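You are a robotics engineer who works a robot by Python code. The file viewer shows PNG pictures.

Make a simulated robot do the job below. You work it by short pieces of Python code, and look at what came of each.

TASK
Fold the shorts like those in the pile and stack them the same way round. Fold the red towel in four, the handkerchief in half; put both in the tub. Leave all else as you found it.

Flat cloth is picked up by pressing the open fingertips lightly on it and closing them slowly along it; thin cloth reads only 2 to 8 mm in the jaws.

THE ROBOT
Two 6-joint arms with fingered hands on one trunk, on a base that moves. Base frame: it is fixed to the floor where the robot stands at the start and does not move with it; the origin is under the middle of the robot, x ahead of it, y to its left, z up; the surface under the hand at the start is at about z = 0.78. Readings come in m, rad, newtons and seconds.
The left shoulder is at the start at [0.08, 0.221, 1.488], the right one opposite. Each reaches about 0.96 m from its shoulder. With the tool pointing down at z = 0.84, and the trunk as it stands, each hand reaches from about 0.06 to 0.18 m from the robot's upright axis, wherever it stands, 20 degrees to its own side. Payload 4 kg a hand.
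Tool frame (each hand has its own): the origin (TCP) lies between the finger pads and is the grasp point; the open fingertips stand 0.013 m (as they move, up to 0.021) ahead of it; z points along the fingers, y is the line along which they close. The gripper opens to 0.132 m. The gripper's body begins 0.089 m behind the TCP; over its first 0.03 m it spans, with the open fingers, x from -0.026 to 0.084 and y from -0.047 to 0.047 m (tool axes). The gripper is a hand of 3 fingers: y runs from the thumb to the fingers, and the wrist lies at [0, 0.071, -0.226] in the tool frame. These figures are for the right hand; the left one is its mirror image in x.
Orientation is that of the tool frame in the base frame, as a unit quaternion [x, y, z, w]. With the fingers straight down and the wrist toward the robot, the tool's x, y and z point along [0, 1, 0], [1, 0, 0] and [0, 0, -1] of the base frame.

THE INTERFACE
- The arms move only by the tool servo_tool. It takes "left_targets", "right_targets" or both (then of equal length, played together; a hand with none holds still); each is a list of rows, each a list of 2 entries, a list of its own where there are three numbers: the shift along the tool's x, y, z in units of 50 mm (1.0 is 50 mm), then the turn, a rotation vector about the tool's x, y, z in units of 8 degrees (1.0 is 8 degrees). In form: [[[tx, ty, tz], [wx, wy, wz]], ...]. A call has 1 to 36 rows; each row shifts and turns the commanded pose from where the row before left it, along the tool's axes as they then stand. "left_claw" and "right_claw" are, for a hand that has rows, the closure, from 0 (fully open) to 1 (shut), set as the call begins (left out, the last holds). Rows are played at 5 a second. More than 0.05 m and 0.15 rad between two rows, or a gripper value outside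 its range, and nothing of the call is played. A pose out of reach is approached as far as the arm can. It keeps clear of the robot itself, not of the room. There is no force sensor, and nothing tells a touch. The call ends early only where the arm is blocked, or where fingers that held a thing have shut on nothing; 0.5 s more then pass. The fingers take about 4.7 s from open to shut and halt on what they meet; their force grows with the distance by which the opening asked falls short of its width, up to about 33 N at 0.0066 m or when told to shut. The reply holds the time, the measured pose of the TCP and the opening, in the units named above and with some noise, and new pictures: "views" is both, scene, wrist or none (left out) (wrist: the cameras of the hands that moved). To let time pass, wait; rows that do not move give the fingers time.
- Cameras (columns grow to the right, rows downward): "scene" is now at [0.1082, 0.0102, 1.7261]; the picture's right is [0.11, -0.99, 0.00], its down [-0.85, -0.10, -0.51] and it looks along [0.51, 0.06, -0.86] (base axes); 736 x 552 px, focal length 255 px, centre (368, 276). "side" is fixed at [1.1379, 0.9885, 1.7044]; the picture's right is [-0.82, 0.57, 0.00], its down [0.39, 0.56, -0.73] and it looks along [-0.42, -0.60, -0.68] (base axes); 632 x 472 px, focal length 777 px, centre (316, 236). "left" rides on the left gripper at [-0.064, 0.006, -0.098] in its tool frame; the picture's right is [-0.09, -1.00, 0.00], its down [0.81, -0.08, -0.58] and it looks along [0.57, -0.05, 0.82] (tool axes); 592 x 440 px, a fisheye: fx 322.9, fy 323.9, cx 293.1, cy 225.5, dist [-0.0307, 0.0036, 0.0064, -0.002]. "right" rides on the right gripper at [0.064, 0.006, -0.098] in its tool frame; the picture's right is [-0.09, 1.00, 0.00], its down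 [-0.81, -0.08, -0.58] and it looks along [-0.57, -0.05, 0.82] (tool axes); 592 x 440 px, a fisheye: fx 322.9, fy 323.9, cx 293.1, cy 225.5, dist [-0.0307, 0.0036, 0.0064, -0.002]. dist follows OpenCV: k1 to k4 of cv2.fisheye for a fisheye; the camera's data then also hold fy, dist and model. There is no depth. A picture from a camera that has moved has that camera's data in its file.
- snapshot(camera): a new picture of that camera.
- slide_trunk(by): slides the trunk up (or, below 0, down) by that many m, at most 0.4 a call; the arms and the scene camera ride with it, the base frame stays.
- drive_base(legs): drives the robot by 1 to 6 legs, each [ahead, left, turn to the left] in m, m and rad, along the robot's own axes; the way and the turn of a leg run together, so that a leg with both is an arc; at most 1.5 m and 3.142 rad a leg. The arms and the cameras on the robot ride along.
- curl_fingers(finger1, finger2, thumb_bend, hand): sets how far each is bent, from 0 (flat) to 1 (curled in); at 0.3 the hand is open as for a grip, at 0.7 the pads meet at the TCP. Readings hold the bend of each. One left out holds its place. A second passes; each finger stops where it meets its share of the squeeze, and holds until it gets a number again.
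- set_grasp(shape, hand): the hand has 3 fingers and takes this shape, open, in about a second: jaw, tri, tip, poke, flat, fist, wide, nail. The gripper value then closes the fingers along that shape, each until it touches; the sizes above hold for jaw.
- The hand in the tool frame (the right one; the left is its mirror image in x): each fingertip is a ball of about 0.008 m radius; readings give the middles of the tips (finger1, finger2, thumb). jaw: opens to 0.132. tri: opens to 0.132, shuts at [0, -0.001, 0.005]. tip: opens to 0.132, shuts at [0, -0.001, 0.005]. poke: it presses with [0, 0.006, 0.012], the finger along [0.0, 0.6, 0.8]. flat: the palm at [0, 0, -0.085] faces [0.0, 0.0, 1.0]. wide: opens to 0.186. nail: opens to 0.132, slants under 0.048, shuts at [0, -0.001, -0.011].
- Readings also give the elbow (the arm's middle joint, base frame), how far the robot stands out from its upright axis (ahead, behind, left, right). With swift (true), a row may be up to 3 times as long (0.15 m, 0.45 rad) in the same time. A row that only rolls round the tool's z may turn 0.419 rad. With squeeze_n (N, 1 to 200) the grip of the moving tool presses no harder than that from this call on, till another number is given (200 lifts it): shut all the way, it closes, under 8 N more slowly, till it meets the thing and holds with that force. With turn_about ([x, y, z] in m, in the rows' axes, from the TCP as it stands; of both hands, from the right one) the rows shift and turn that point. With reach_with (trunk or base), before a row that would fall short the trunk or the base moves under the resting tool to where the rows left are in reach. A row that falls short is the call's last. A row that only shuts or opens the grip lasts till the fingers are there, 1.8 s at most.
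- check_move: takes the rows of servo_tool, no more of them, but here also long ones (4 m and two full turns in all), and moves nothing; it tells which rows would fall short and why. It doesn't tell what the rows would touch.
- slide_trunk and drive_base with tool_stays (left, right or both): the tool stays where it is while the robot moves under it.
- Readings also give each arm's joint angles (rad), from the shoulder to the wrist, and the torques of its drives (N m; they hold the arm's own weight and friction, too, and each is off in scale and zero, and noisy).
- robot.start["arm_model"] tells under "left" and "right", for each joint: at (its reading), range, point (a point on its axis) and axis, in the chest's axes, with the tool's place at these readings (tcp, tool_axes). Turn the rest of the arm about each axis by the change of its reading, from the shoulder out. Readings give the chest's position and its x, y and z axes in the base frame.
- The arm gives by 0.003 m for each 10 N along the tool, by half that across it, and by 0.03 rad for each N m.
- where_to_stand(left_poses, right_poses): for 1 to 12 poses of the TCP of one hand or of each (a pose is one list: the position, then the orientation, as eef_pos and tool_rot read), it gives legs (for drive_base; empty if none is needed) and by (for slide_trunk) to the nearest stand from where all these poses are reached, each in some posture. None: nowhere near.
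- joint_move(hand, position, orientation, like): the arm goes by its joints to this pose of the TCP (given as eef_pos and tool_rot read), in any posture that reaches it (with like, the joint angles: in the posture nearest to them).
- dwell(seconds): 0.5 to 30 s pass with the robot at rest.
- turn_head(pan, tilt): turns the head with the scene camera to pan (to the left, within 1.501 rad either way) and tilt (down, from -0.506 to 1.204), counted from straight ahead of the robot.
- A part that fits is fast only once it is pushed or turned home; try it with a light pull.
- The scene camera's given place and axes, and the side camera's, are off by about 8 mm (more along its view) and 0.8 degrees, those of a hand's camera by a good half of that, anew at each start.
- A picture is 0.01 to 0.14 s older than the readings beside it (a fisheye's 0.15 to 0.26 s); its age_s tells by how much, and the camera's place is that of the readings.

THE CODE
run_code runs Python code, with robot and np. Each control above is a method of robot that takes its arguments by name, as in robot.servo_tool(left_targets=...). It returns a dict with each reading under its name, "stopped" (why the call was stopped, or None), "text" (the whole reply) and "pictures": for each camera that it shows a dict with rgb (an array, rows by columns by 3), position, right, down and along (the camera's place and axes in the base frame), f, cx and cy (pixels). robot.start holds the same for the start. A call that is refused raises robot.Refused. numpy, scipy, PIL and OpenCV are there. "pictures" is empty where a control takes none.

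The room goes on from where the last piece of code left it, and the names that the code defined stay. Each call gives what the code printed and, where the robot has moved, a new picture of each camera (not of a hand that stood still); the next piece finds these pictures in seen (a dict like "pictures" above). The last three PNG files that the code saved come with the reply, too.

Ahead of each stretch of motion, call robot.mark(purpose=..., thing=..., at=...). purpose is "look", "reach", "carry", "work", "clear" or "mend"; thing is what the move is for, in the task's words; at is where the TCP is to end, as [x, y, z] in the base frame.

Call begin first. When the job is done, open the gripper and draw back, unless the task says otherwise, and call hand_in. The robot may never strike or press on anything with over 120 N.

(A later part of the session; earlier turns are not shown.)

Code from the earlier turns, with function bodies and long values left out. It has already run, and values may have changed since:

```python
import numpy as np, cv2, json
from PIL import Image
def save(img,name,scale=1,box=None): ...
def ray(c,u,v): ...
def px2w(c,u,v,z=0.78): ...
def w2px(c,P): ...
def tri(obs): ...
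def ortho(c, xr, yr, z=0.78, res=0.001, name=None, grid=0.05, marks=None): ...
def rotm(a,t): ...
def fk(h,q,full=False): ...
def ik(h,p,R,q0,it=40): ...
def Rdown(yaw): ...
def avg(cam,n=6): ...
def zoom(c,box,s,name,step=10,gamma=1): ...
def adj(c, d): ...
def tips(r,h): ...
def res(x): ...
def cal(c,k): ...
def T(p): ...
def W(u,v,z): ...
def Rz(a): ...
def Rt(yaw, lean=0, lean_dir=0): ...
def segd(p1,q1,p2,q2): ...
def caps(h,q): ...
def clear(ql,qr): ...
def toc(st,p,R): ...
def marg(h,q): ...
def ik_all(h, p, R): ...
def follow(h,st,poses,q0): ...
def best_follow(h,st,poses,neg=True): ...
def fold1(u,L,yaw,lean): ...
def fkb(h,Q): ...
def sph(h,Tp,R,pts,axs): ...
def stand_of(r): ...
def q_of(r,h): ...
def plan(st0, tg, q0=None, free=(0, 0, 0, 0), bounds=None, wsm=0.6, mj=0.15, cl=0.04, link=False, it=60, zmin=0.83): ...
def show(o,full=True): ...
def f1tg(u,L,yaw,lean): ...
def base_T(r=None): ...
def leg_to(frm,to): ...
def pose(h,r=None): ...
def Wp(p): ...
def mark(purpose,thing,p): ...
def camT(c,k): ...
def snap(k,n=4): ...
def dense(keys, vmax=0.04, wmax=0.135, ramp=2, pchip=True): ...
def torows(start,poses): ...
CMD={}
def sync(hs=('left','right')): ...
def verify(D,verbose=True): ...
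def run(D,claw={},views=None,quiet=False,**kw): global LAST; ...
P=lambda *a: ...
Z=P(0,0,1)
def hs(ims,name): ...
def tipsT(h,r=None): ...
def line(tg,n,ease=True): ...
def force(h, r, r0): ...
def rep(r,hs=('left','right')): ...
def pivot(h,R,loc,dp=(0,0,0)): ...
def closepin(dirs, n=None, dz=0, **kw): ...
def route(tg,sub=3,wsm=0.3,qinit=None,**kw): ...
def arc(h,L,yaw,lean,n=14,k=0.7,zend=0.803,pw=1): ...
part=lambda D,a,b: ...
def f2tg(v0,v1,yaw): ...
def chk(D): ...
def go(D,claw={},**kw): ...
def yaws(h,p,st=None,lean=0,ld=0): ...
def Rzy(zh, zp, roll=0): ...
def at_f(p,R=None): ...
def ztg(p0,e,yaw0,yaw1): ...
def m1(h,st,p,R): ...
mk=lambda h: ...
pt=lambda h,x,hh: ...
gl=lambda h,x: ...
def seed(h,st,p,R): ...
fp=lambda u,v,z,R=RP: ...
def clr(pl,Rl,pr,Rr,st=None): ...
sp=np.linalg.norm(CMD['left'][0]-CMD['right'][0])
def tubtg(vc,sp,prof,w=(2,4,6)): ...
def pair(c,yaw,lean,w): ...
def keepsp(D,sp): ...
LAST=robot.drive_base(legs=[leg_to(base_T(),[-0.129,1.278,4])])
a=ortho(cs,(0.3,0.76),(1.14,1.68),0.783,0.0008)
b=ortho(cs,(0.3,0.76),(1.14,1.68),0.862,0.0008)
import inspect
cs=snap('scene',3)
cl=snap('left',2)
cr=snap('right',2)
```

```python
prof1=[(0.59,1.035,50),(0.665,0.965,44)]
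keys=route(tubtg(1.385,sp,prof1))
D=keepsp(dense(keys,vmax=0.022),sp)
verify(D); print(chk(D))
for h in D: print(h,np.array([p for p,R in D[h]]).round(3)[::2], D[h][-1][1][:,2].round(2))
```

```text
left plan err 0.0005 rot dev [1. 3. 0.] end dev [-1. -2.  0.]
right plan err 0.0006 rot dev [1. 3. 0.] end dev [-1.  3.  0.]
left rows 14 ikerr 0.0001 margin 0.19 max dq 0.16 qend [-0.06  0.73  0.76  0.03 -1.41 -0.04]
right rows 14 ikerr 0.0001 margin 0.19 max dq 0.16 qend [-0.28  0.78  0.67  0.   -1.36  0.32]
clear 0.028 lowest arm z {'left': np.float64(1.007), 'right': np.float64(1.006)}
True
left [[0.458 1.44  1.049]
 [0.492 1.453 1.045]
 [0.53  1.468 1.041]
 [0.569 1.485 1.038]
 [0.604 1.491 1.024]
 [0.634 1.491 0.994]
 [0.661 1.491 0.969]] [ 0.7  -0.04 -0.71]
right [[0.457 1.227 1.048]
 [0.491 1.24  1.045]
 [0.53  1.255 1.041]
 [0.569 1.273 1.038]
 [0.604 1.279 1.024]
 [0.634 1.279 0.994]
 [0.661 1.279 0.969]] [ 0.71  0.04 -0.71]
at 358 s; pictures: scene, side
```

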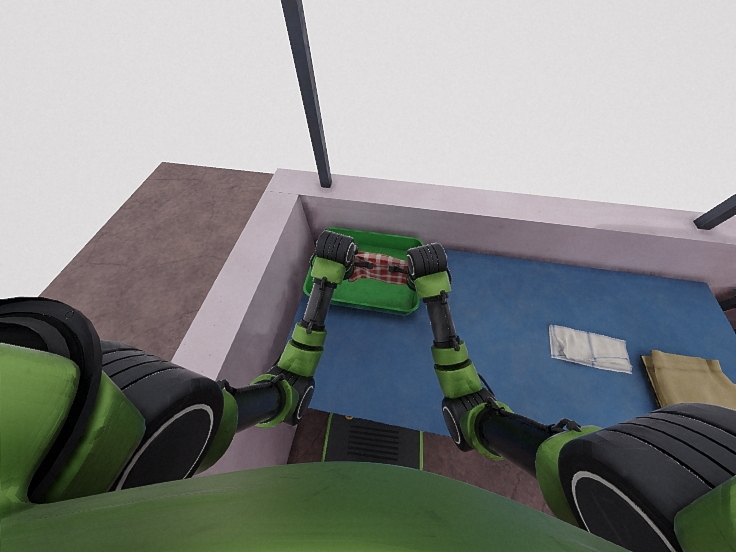

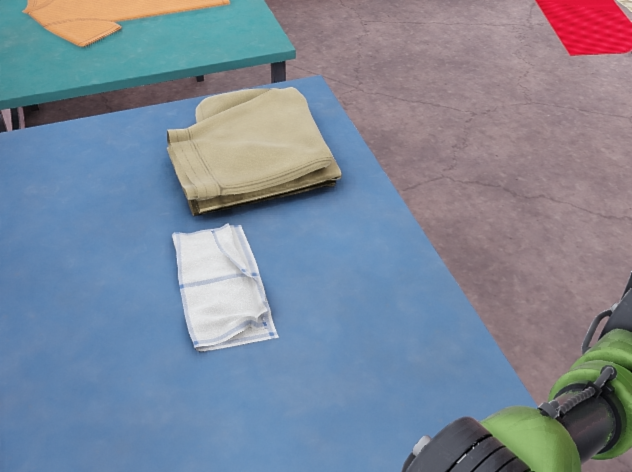

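```python
mark('carry','red towel',P(0.47,1.385,0.812))
r=go(D,{})
cl=snap('left',2); cr=snap('right',2); cs=snap('scene',3)
hs([cl['rgb'].astype(np.uint8),cr['rgb'].astype(np.uint8)],'b.png')
zoom(cs,(290,200,460,330),6,'a.png')
```

```text
left rows 14 ikerr 0.0001 margin 0.19 max dq 0.16 qend [-0.06  0.73  0.76  0.03 -1.41 -0.04]
right rows 14 ikerr 0.0001 margin 0.19 max dq 0.16 qend [-0.28  0.78  0.67  0.   -1.36  0.32]
clear 0.028 lowest arm z {'left': np.float64(1.007), 'right': np.float64(1.006)}
t 361.9 stopped None stand [-0.121  1.276  3.585  0.007]
  left [0.6658 1.4938 0.964 ] z [ 0.7  -0.05 -0.71] y [0.71 0.   0.7 ] open 0.0 q [-0.06  0.72  0.79  0.04 -1.42 -0.04] tq [ 2.64 29.03  5.75  0.21  0.19  0.08]
  right [0.6664 1.2816 0.9639] z [ 0.71  0.04 -0.71] y [0.71 0.   0.71] open 0.0013 q [-0.28  0.76  0.7  -0.   -1.37  0.32] tq [ 0.16 20.47  8.31 -0.14  0.31 -0.05]
    left off mm [ 0.8  2.6 -1. ] deg [-0.3 -0.2 -0. ] tips [ 0.0053  0.0057  0.0043  0.005  -0.0123  0.0047]
    right off mm [ 1.4  2.8 -1.1] deg [-0.2 -0.1 -0.1] tips [ 0.0049  0.0048  0.0054  0.0059 -0.0126  0.0032]
at 363 s; pictures: scene, right, left, side, b.png, a.png
```

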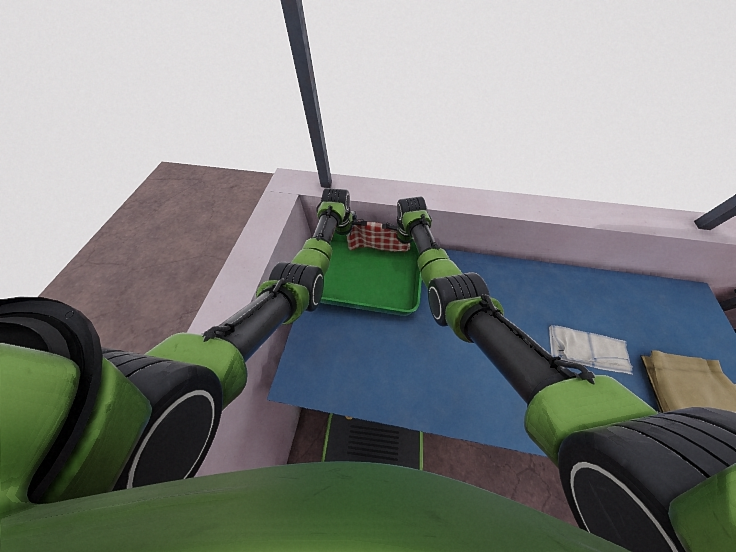

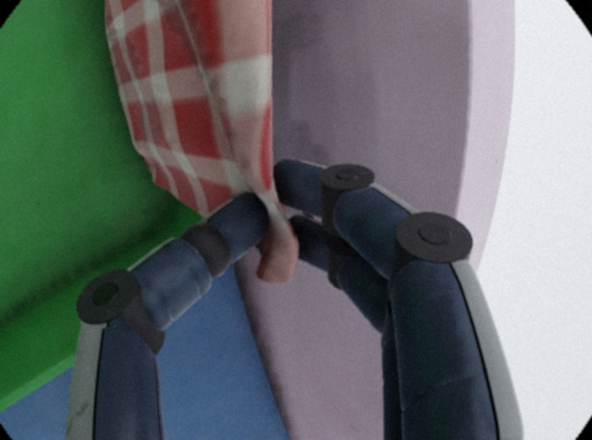

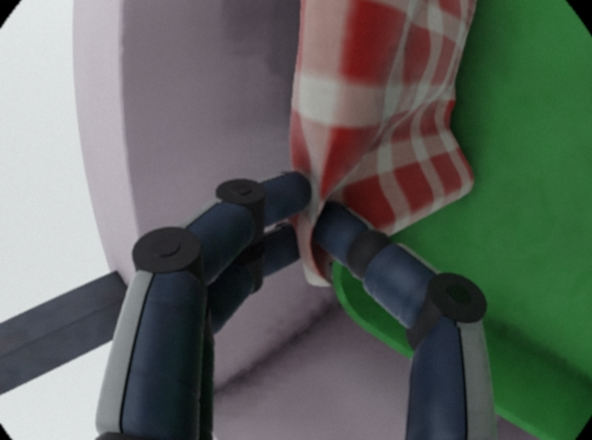

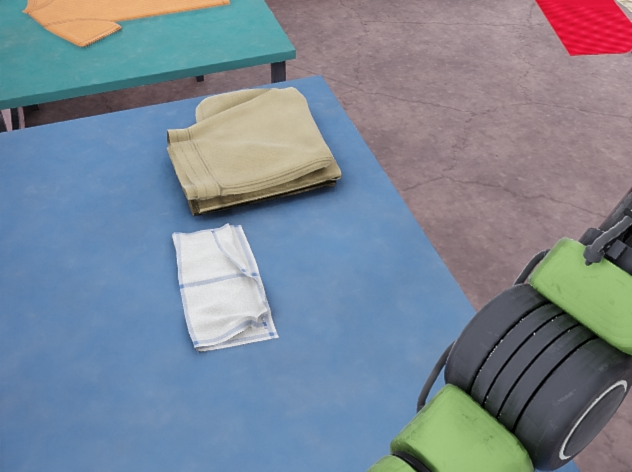

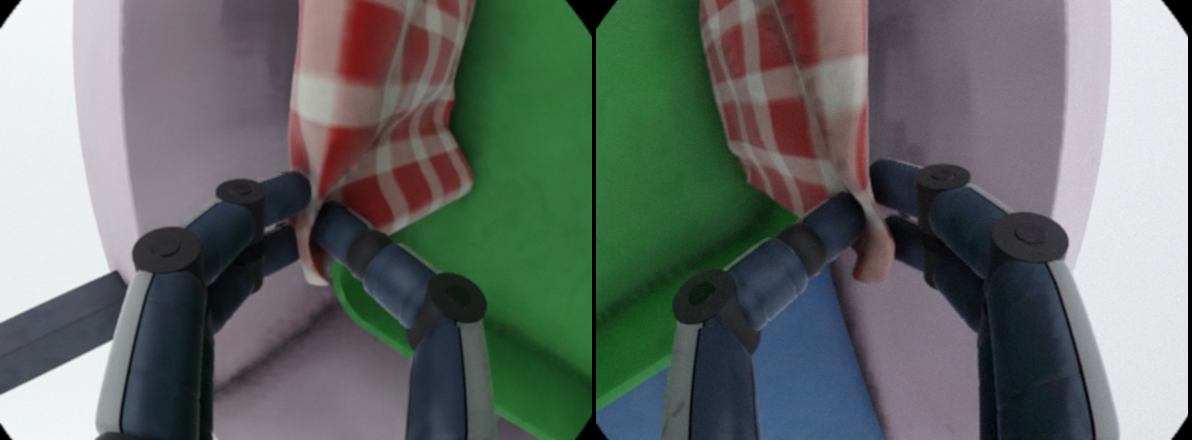

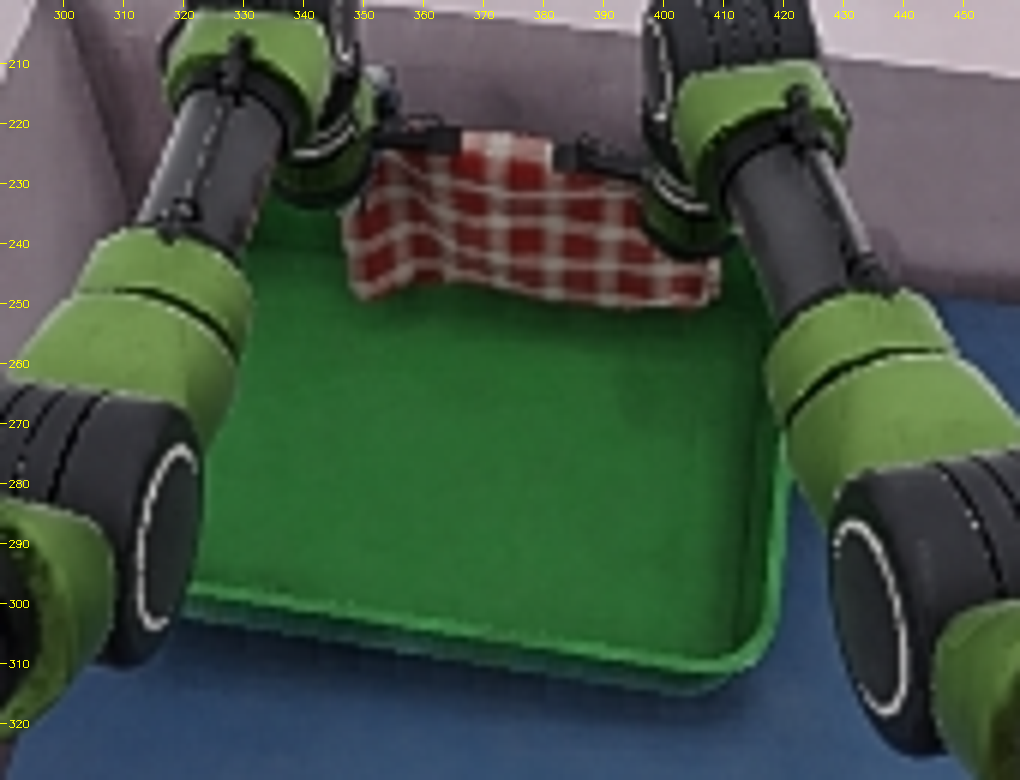

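```python
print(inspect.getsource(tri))
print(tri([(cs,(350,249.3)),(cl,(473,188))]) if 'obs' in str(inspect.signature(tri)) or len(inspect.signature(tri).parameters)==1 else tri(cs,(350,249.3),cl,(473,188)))
```

```text
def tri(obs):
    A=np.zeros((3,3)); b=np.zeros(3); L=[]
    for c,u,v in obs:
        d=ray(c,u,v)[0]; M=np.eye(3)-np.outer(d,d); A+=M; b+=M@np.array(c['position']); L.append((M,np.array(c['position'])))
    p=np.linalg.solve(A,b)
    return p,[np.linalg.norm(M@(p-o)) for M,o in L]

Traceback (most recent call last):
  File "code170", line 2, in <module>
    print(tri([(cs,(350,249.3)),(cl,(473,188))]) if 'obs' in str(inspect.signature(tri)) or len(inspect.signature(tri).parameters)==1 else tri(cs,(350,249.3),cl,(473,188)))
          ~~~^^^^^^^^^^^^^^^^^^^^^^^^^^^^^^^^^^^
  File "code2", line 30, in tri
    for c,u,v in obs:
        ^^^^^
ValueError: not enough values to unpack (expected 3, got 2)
at 363 s; pictures: none, as the robot has not moved
```

```python
print(tri([(cs,350,249.3),(cl,473,188)]))
print(tri([(cs,408,250),(cr,153,181)]))
print(tri([(cs,362,246),(cl,450,125)]))
# floor edges of the tub from the scene picture
for px in [(331,241),(340,242),(412,300),(411,280),(411,260)]:
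    print(px, px2w(cs,*px,0.785).round(3))
```

```text
(array([0.6343, 1.5038, 0.8151]), [np.float64(0.00038452311696129314), np.float64(0.0003845231169612103)])
(array([0.6733, 1.2521, 0.8113]), [np.float64(0.003997635152039032), np.float64(0.0039976351520395565)])
(array([0.6649, 1.4614, 0.811 ]), [np.float64(0.005813458073616699), np.float64(0.005813458073616781)])
(331, 241) [0.688 1.61  0.785]
(340, 242) [0.689 1.566 0.785]
(412, 300) [0.448 1.207 0.785]
(411, 280) [0.541 1.22  0.785]
(411, 260) [0.644 1.229 0.785]
at 363 s; pictures: none, as the robot has not moved
```

```python
prof=[(0.663,0.940,43),(0.62,0.928,38),(0.578,0.908,32)]
keys=route(tubtg(1.388,sp,prof))
D=keepsp(dense(keys,vmax=0.013),sp)
r=go(D,{})
cl=snap('left',2); cr=snap('right',2); cs=snap('scene',3)
zoom(cs,(290,200,460,330),6,'a.png')
```

```text
left plan err 0.0002 rot dev [0. 3. 0.] end dev [ 0. -2. -0.]
right plan err 0.0002 rot dev [1. 3. 0.] end dev [ 0.  2. -0.]
left rows 11 ikerr 0.0002 margin 0.36 max dq 0.07 qend [-0.06  0.58  0.92  0.03 -1.64 -0.03]
right rows 11 ikerr 0.0002 margin 0.35 max dq 0.10 qend [-0.3   0.63  0.83  0.08 -1.58  0.34]
clear 0.036 lowest arm z {'left': np.float64(0.97), 'right': np.float64(0.969)}
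t 366.3 stopped None stand [-0.122  1.276  3.585  0.007]
  left [0.5787 1.496  0.907 ] z [ 0.53 -0.05 -0.85] y [0.85 0.01 0.53] open 0.0 q [-0.05  0.58  0.91  0.04 -1.63 -0.03] tq [ 2.42 24.93  5.26  0.2   0.02  0.07]
  right [0.579  1.283  0.9079] z [ 0.53  0.04 -0.85] y [ 0.85 -0.    0.53] open 0.0013 q [-0.31  0.64  0.82  0.08 -1.57  0.34] tq [ 0.86 18.6   7.34 -0.05  0.07 -0.06]
    left off mm [ 0.7  1.7 -1. ] deg [-0.3  0.1  0.1] tips [ 0.0053  0.0057  0.0043  0.005  -0.0123  0.0047]
    right off mm [ 1.   1.2 -0.1] deg [ 0.   0.  -0.3] tips [ 0.0037  0.0055  0.0054  0.0059 -0.0126  0.0032]
at 366 s; pictures: scene, right, left, side, a.png
```

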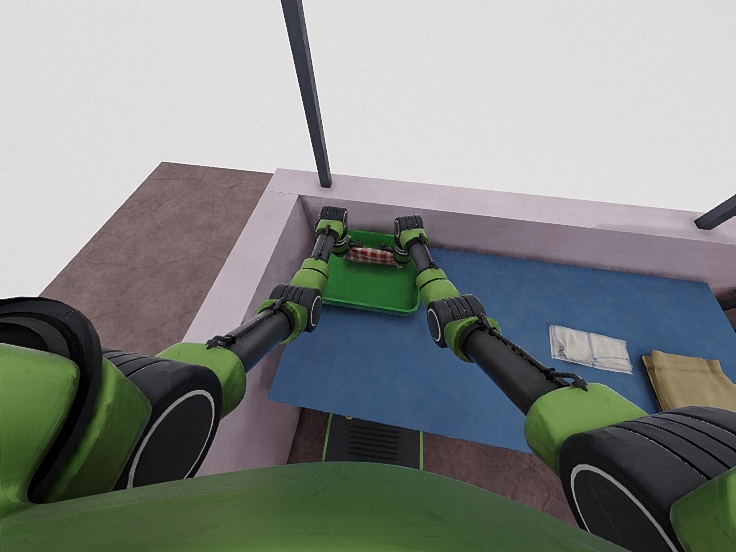

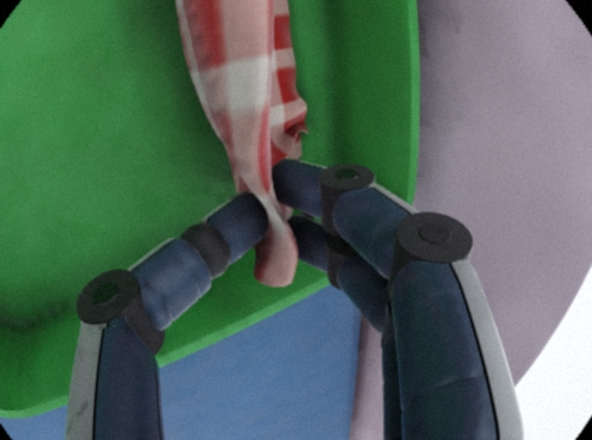

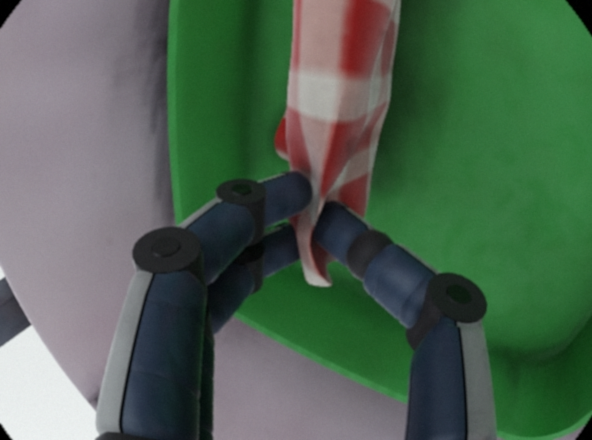

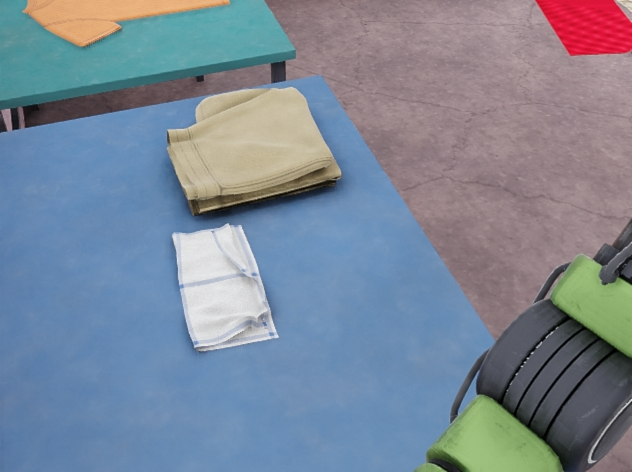

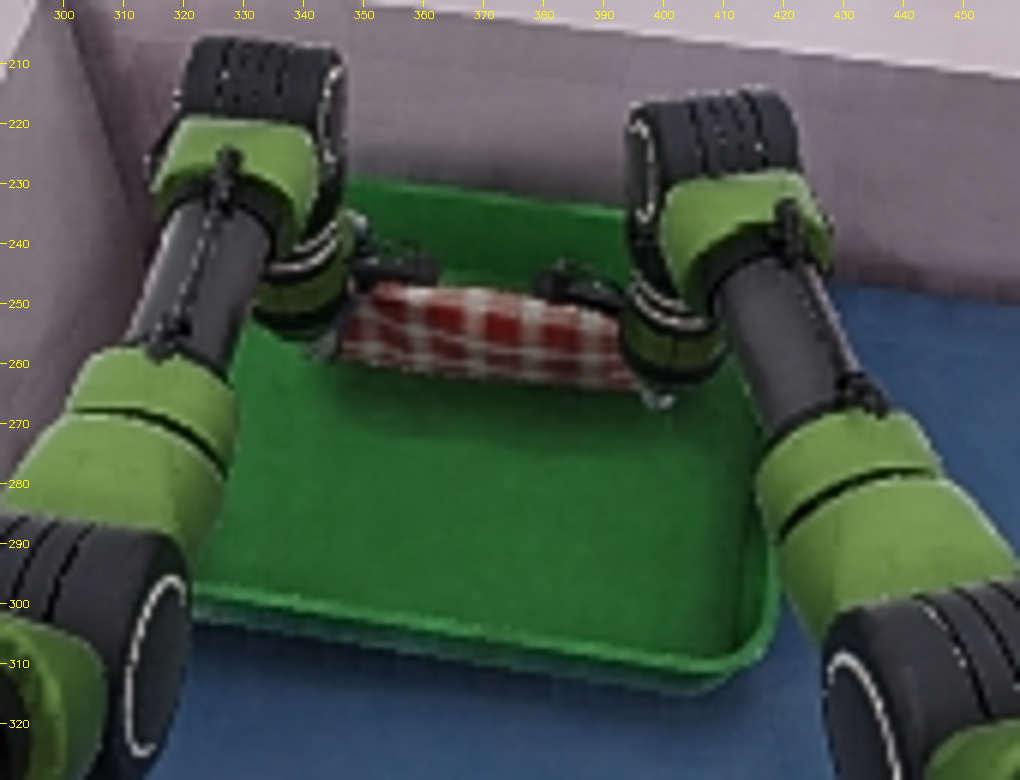

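```python
prof=[(0.522,0.868,25),(0.468,0.812,16)]
keys=route(tubtg(1.389,sp,prof))
D=keepsp(dense(keys,vmax=0.016),sp)
r=go(D,{})
cl=snap('left',2); cr=snap('right',2); cs=snap('scene',3)
zoom(cs,(290,200,460,330),6,'a.png')
```

```text
left plan err 0.0002 rot dev [0. 3. 0.] end dev [-0. -2. -0.]
right plan err 0.0002 rot dev [0. 3. 0.] end dev [-0.  2. -0.]
left rows 12 ikerr 0.0002 margin 0.29 max dq 0.03 qend [-0.05  0.5   0.78  0.03 -1.7  -0.03]
right rows 12 ikerr 0.0002 margin 0.36 max dq 0.04 qend [-0.34  0.58  0.66  0.19 -1.61  0.35]
clear 0.037 lowest arm z {'left': np.float64(0.887), 'right': np.float64(0.887)}
t 369.4 stopped None stand [-0.122  1.276  3.585  0.007]
  left [0.4685 1.4972 0.8111] z [ 0.28 -0.05 -0.96] y [ 0.96 -0.    0.28] open 0.0 q [-0.05  0.51  0.77  0.03 -1.69 -0.04] tq [ 2.64 22.28  4.46  0.19 -0.22  0.15]
  right [0.4688 1.2841 0.8113] z [ 0.28  0.04 -0.96] y [0.96 0.   0.28] open 0.0017 q [-0.34  0.59  0.63  0.19 -1.59  0.35] tq [ 0.91 17.17  6.28 -0.1  -0.39 -0.09]
    left off mm [ 0.5  1.9 -0.9] deg [-0.3  0.  -0.2] tips [ 0.004   0.0064  0.0043  0.005  -0.0123  0.0047]
    right off mm [ 0.8  1.3 -0.7] deg [-0.1 -0.1  0.1] tips [ 0.0037  0.0055  0.0048  0.0051 -0.0125  0.0045]
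at 369 s; pictures: scene, right, left, side, a.png
```

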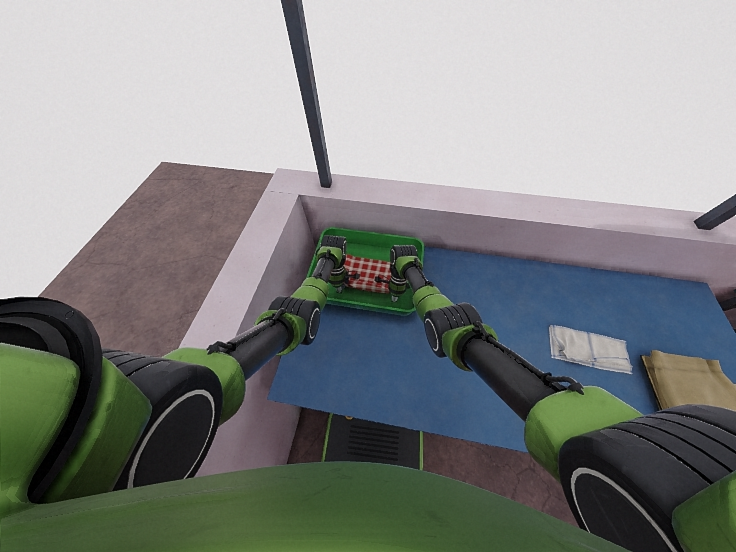

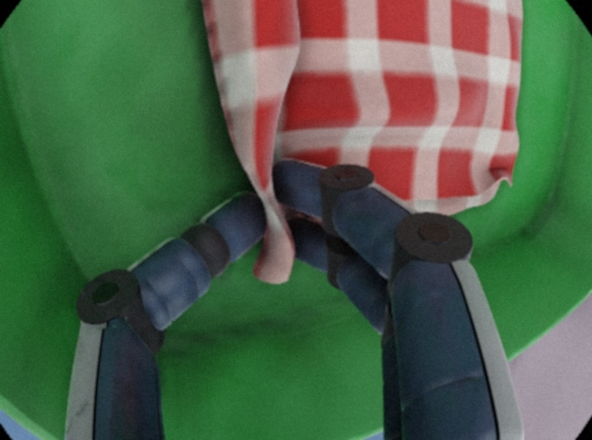

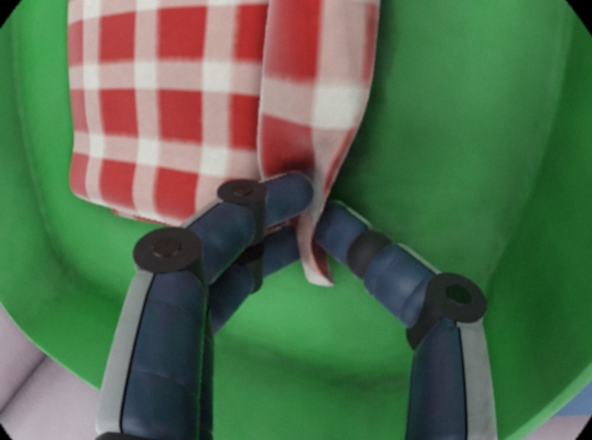

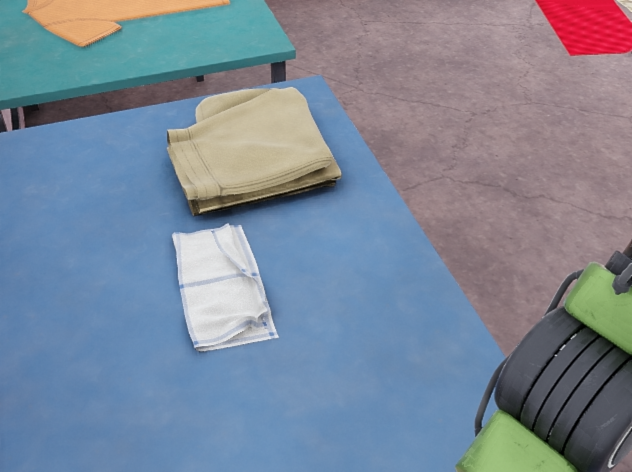

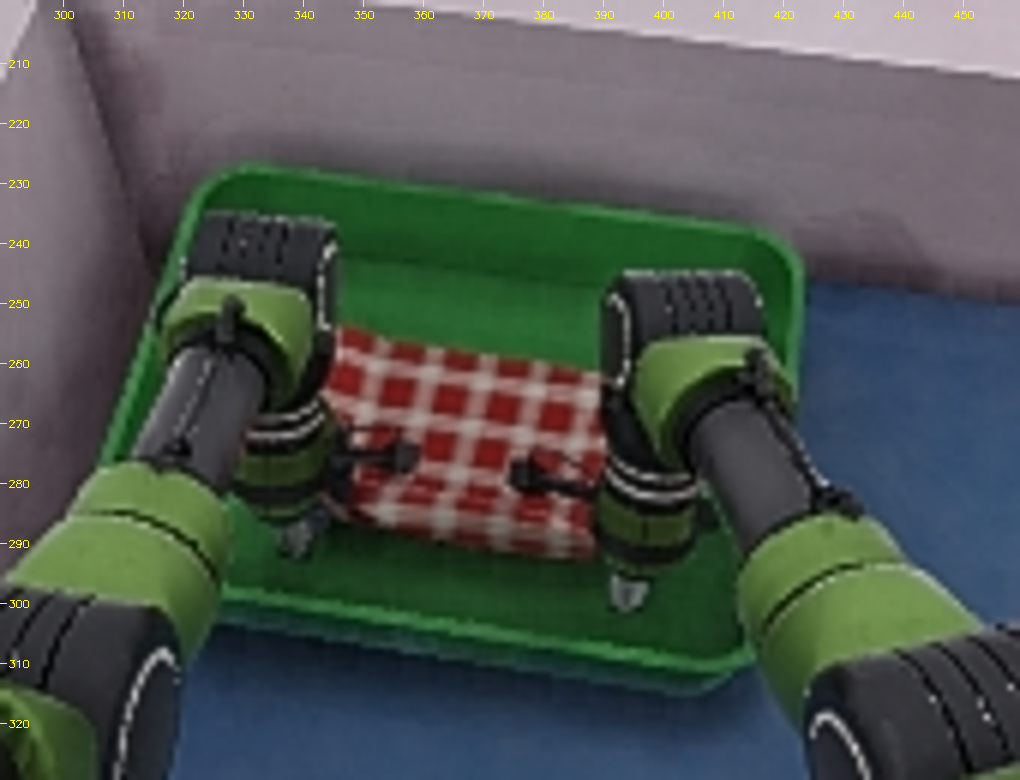

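```python
mark('clear','red towel',P(0.43,1.385,0.96))
prof=[(0.447,0.811,9),(0.445,0.86,8),(0.43,0.96,8)]
keys=route(tubtg(1.389,sp,prof))
D=dense(keys,vmax=np.r_[[0.004]*3,[0.016]*3,[0.03]*3])
r=go(D,{'left':0.76,'right':0.76})
cl=snap('left',2); cr=snap('right',2); cs=snap('scene',3)
zoom(cs,(290,200,460,330),6,'a.png')
i1=ortho(cl,(0.35,0.72),(1.18,1.64),0.79,0.0008); i2=ortho(cr,(0.35,0.72),(1.18,1.64),0.79,0.0008)
hs([i1,i2],'b.png')
```

```text
left plan err 0.0002 rot dev [31.  3.  0.] end dev [-31.  -1.   0.]
right plan err 0.0002 rot dev [28.  6.  7.] end dev [-28.   4.   1.]
left rows 15 ikerr 0.0001 margin 0.13 max dq 0.21 qend [-0.06  0.07  1.79  0.02 -1.87 -0.01]
right rows 15 ikerr 0.0002 margin 0.13 max dq 0.25 qend [-0.43  0.16  1.68  0.1  -1.87  0.5 ]
clear 0.036 lowest arm z {'left': np.float64(0.887), 'right': np.float64(0.886)}
t 373.7 stopped None stand [-0.124  1.276  3.585  0.007]
  left [0.4309 1.4975 0.959 ] z [ 0.63 -0.02 -0.78] y [0.78 0.   0.63] open 0.0317 q [-0.06  0.07  1.78  0.02 -1.86 -0.01] tq [ 2.76 13.46  5.45  0.24  0.07  0.08]
  right [0.4307 1.2843 0.9589] z [ 0.59  0.07 -0.81] y [ 0.81 -0.03  0.59] open 0.0327 q [-0.43  0.16  1.67  0.1  -1.86  0.5 ] tq [ 1.07 11.66  7.56 -0.02  0.28 -0.13]
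    left off mm [ 0.9  2.3 -1. ] deg [0.1 0.1 0.1] tips [ 0.0242  0.0049  0.024   0.0057 -0.0254  0.0042]
    right off mm [ 0.7  1.5 -1.1] deg [-0.3  0.2  0. ] tips [ 0.0244  0.0056  0.0246  0.0049 -0.025   0.004 ]
at 374 s; pictures: scene, right, left, side, a.png, b.png
```

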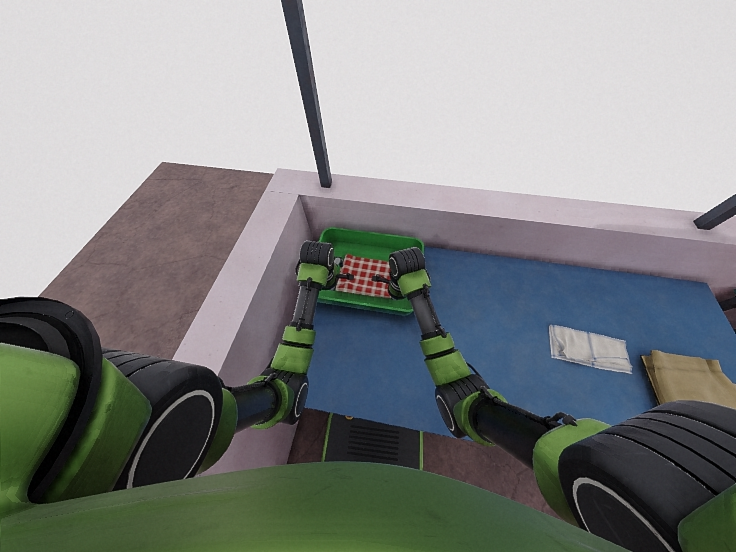

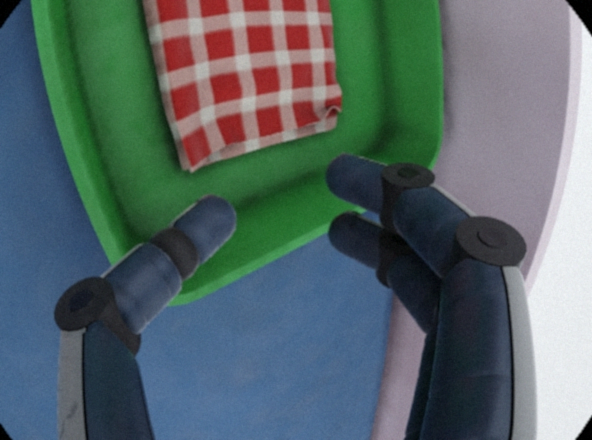

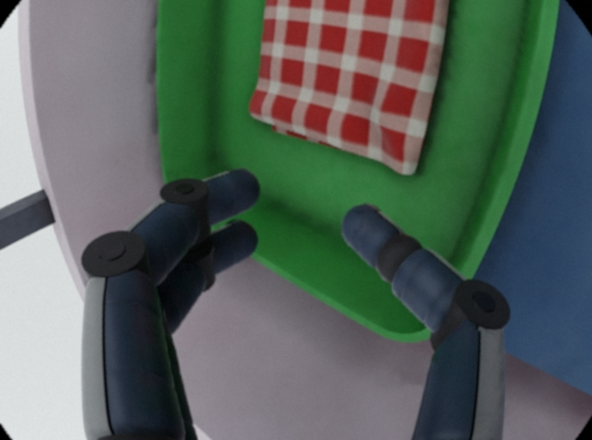

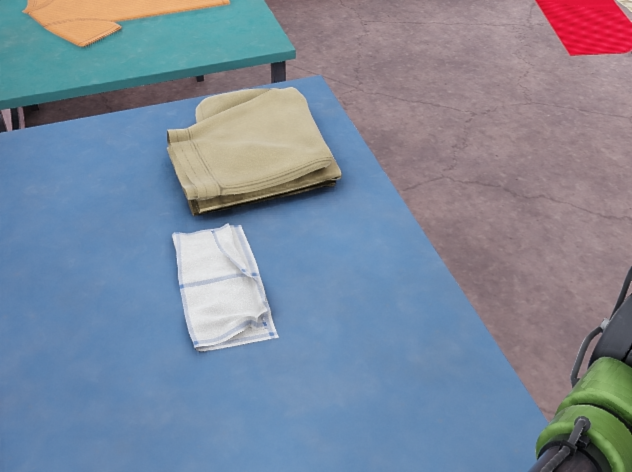

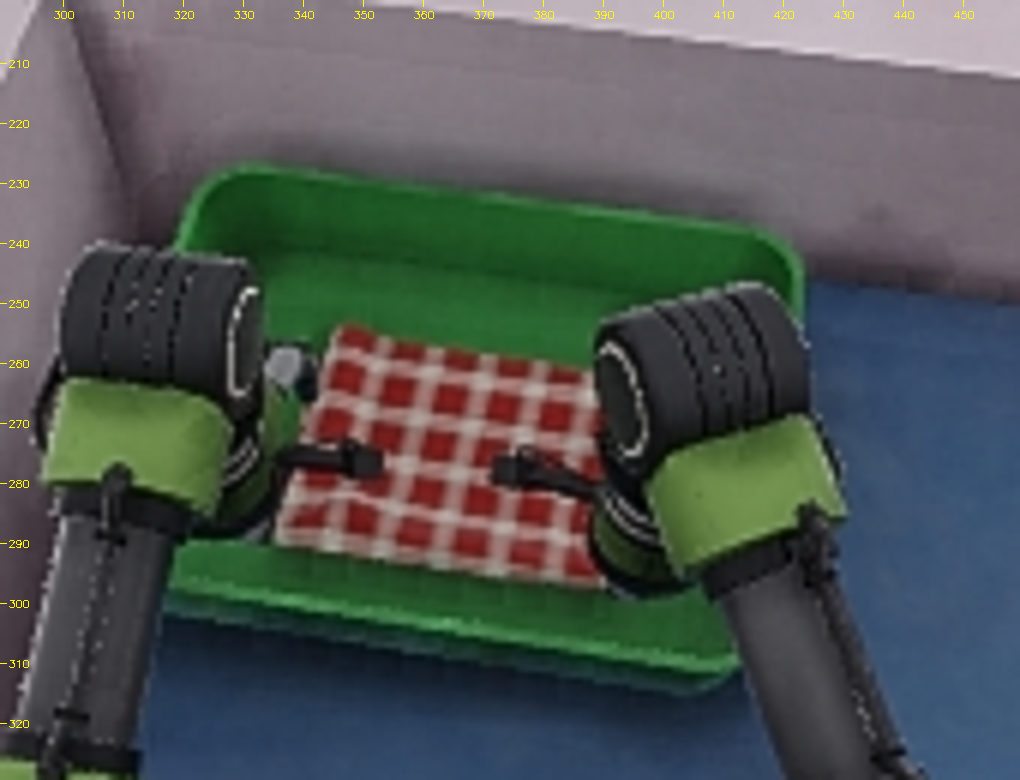

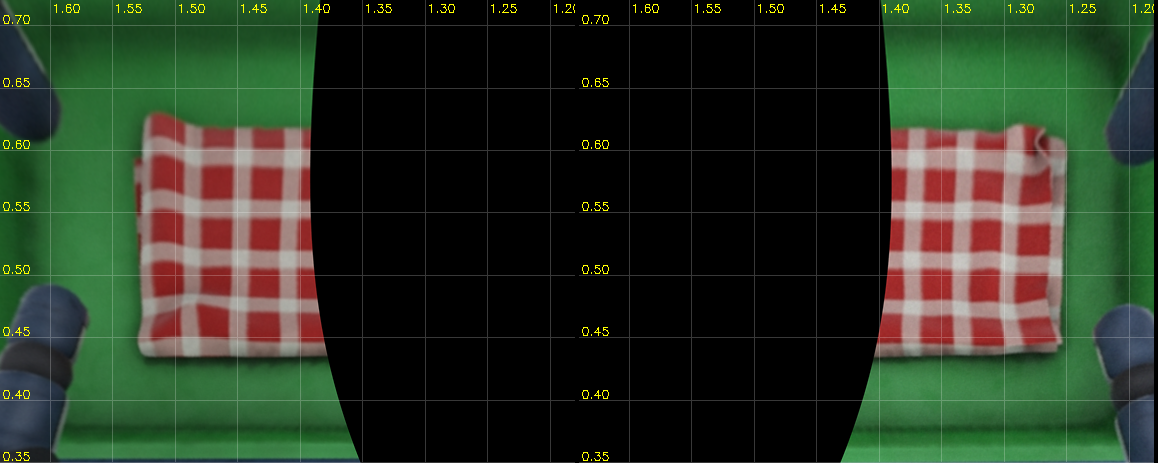

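```python
cl=snap('left',6); cr=snap('right',6)
zoom(cl,(230,40,370,180),7,'a.png',gamma=0.8)
zoom(cr,(250,40,370,160),7,'b.png',gamma=0.8)
cl_t,cr_t=cl,cr
```

```text
at 374 s; pictures: a.png, b.png
```

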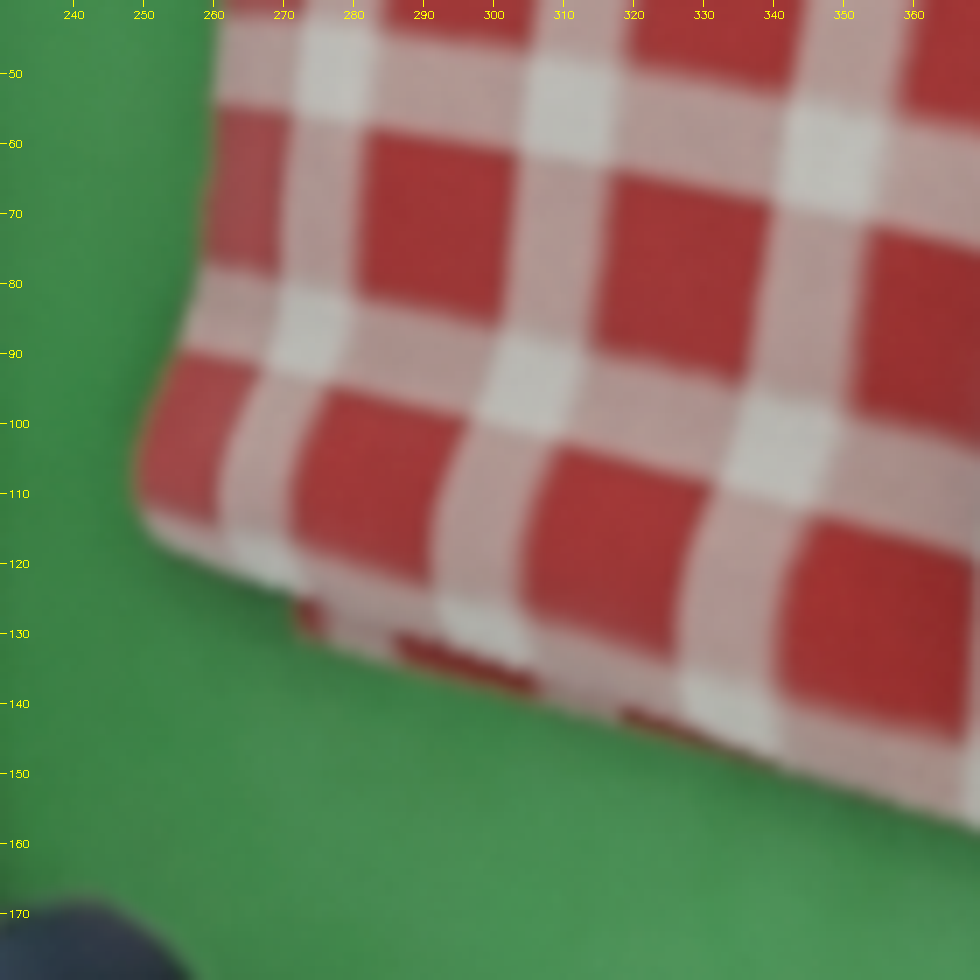

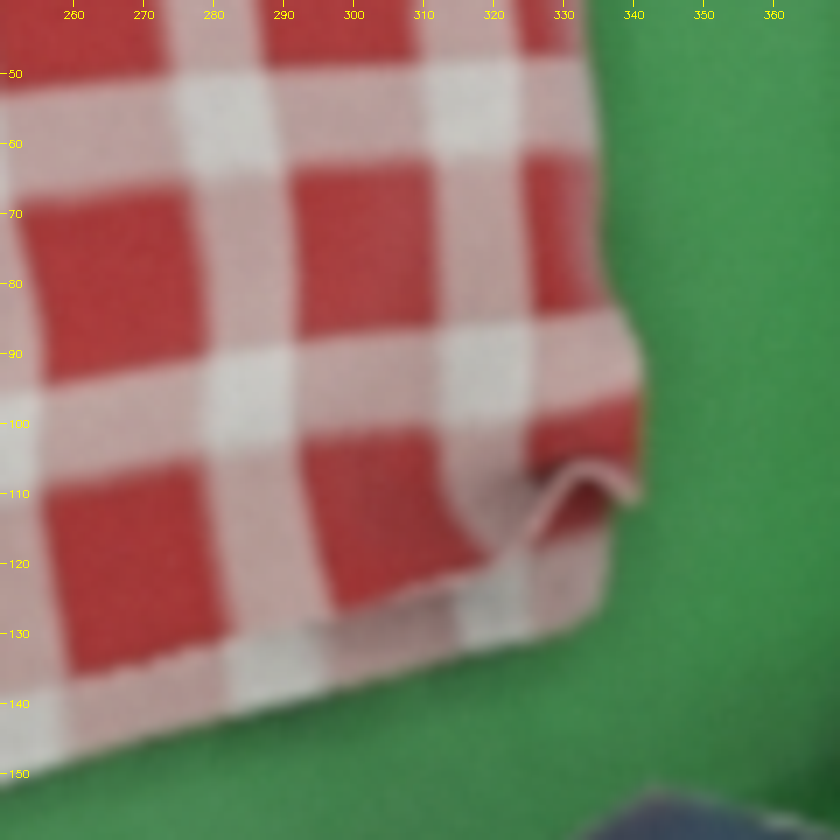

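```python
c=snap('side',6)
ortho(c,(0.25,0.50),(0.38,0.75),0.783,0.0004,'a.png')
print(stand_of(LAST), base_T(), leg_to(base_T(),[-0.12,0.57,0]))
```

```text
[-0.1237  1.2758  3.5854  0.0069] [-0.1289  1.2786  3.5376] [-0.01299585213194959, -0.7086786219368355, -0.061743338823081396]
at 374 s; pictures: a.png
```

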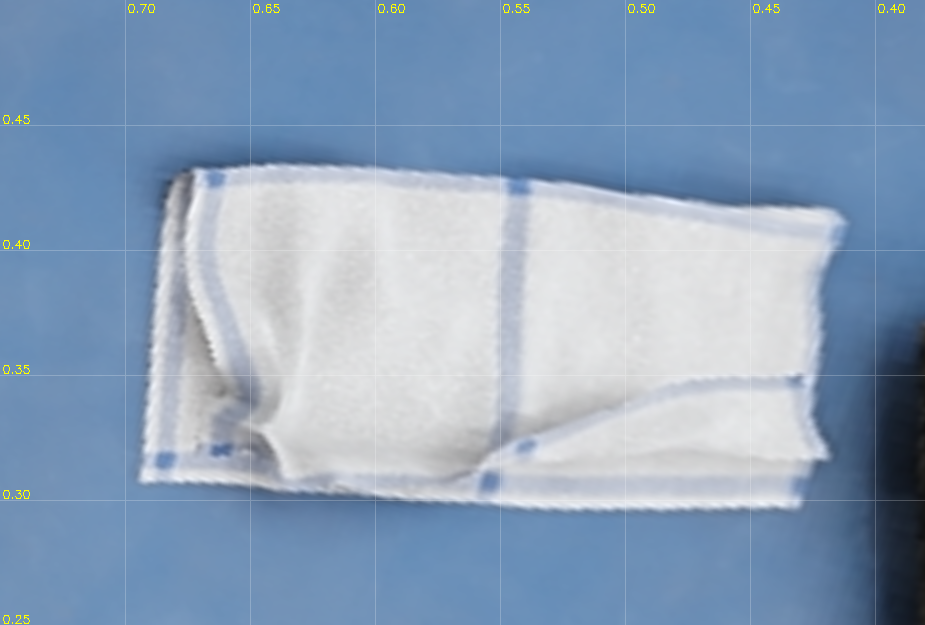

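```python
mark('reach','handkerchief',P(0.415,0.565,0.80))
LAST=robot.drive_base(legs=[leg_to(base_T(),[-0.12,0.562,0])]); rep(LAST); sync()
cl=snap('left',3); cr=snap('right',3); cs=snap('scene',4)
i1=ortho(cl,(0.25,0.50),(0.38,0.75),0.783,0.0007); i2=ortho(cr,(0.25,0.50),(0.38,0.75),0.783,0.0007); i3=ortho(cs,(0.25,0.50),(0.38,0.75),0.783,0.0007)
hs([i1,i2,i3],'a.png')
```

```text
t 378.2 stopped None stand [-0.111  0.545  0.642  0.007]
  left [0.454  0.739  0.9591] z [ 0.63 -0.06 -0.78] y [ 0.78 -0.04  0.63] open 0.0317 q [-0.06  0.07  1.78  0.02 -1.86 -0.01] tq [ 2.23 12.04  6.18  0.18  0.05  0.08]
  right [0.4435 0.5257 0.959 ] z [ 0.59  0.04 -0.81] y [ 0.81 -0.07  0.58] open 0.0327 q [-0.43  0.16  1.67  0.1  -1.86  0.5 ] tq [ 0.18 10.89  8.34  0.    0.22 -0.13]
at 378 s; pictures: scene, right, left, side, a.png
```

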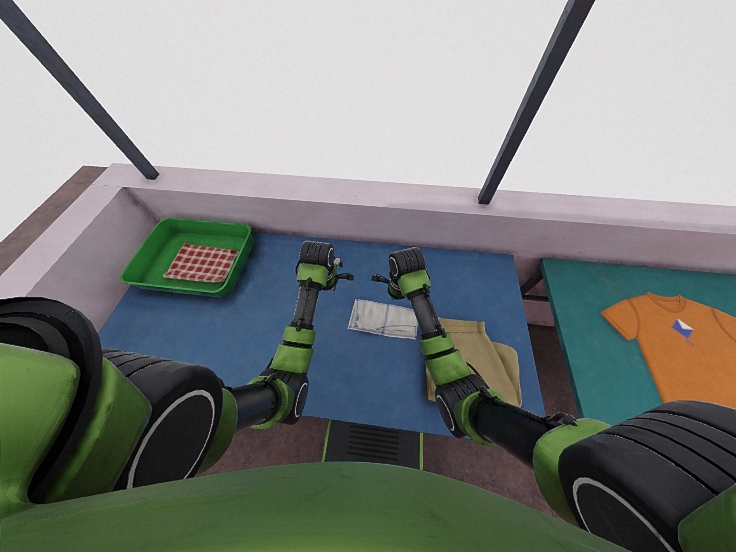

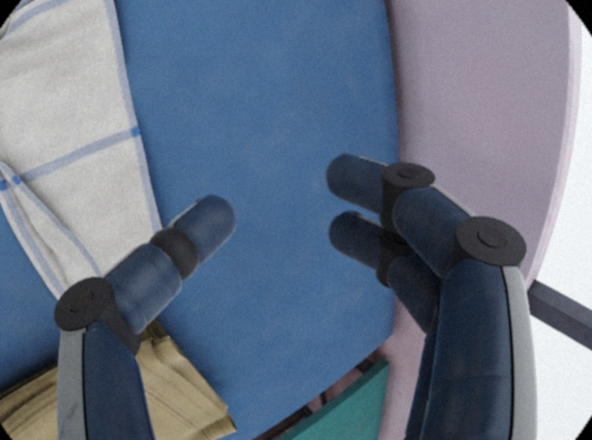

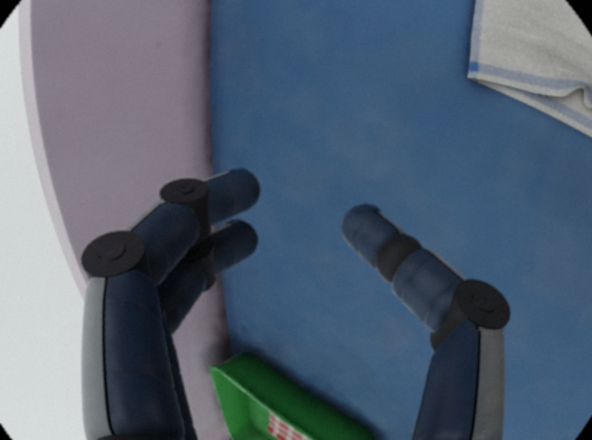

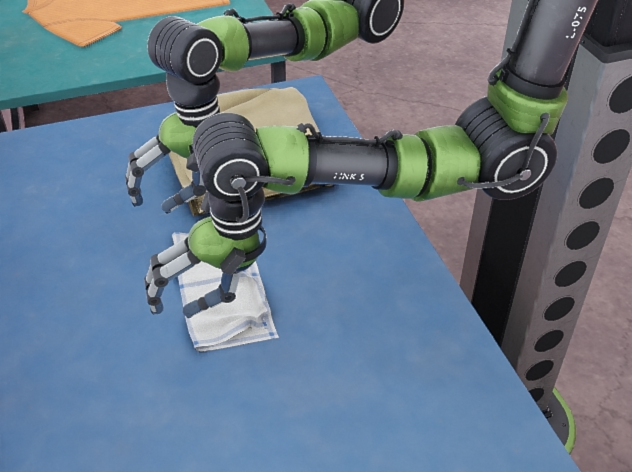

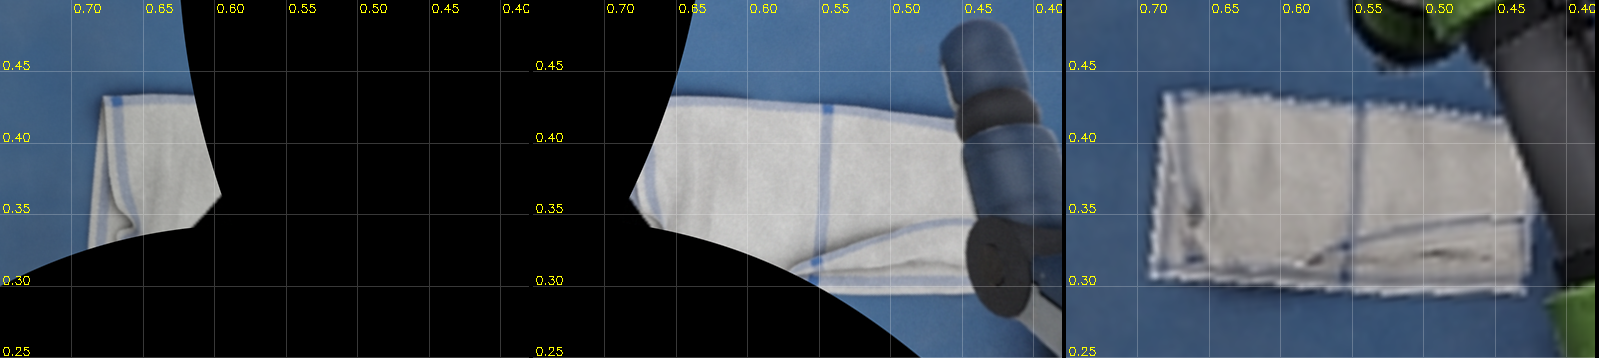

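```python
yw=-4; sp=0.21
gl=P(0.4225,0.654,0); gr=P(0.4050,0.4447,0)
tg={'left':[(gl+P(0.008,0.015,0.87),Rt(yw,12,yw),(2,3,4)),(gl+Z*0.812,Rt(yw,1.5,yw),30)],
    'right':[(gr+P(0.008,0.015,0.87),Rt(yw,12,yw),(2,3,4)),(gr+Z*0.812,Rt(yw,1.5,yw),30)]}
keys=route(tg); D=dense(keys,vmax=0.03)
r=go(D,{'left':0.65,'right':0.65})
R0=LAST
cl=snap('left',3); cr=snap('right',3)
mk=[np.array(t) for h in ('left','right') for t in tipsT(h)]
i1=ortho(cl,(0.28,0.50),(0.57,0.75),0.784,0.0004,marks=mk); i2=ortho(cr,(0.28,0.50),(0.36,0.54),0.784,0.0004,marks=mk)
hs([i1,i2],'a.png'); print(np.round(mk,4))
```

```text
left plan err 0.0008 rot dev [13.  3.  1.] end dev [ 0. -0. -0.]
right plan err 0.0036 rot dev [11.  5.  3.] end dev [-0.  0.  0.]
left rows 10 ikerr 0.0001 margin 0.11 max dq 0.21 qend [-0.23  0.54  0.68  0.1  -1.89  0.15]
right rows 10 ikerr 0.0001 margin 0.07 max dq 0.18 qend [-0.21  0.44  0.85  0.2  -1.94  0.3 ]
clear 0.024 lowest arm z {'left': np.float64(0.89), 'right': np.float64(0.89)}
t 381.4 stopped None stand [-0.11   0.546  0.643  0.007]
  left [0.4231 0.6554 0.8116] z [ 0.03 -0.   -1.  ] y [ 1.   -0.07  0.03] open 0.0462 q [-0.23  0.54  0.68  0.1  -1.89  0.15] tq [ 2.9  21.51  4.44  0.22 -0.37  0.07]
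  right [0.4052 0.4454 0.8123] z [ 0.03 -0.   -1.  ] y [ 1.   -0.07  0.03] open 0.0462 q [-0.22  0.43  0.87  0.2  -1.94  0.31] tq [ 0.56 15.38  6.44  0.1  -0.29 -0.11]
    left off mm [ 0.6  1.4 -0.4] deg [0.1 0.  0.3] tips [ 0.0307  0.0051  0.0312  0.0063 -0.0319  0.0035]
    right off mm [0.2 0.7 0.3] deg [ 0.  -0.1 -0. ] tips [ 0.0316  0.0052  0.0318  0.0052 -0.0318  0.0043]
[[0.4531 0.6419 0.8073]
 [0.4551 0.6647 0.8061]
 [0.3913 0.6569 0.8073]
 [0.4376 0.455  0.808 ]
 [0.4362 0.4319 0.808 ]
 [0.3736 0.4474 0.8071]]
at 381 s; pictures: scene, right, left, side, a.png
```

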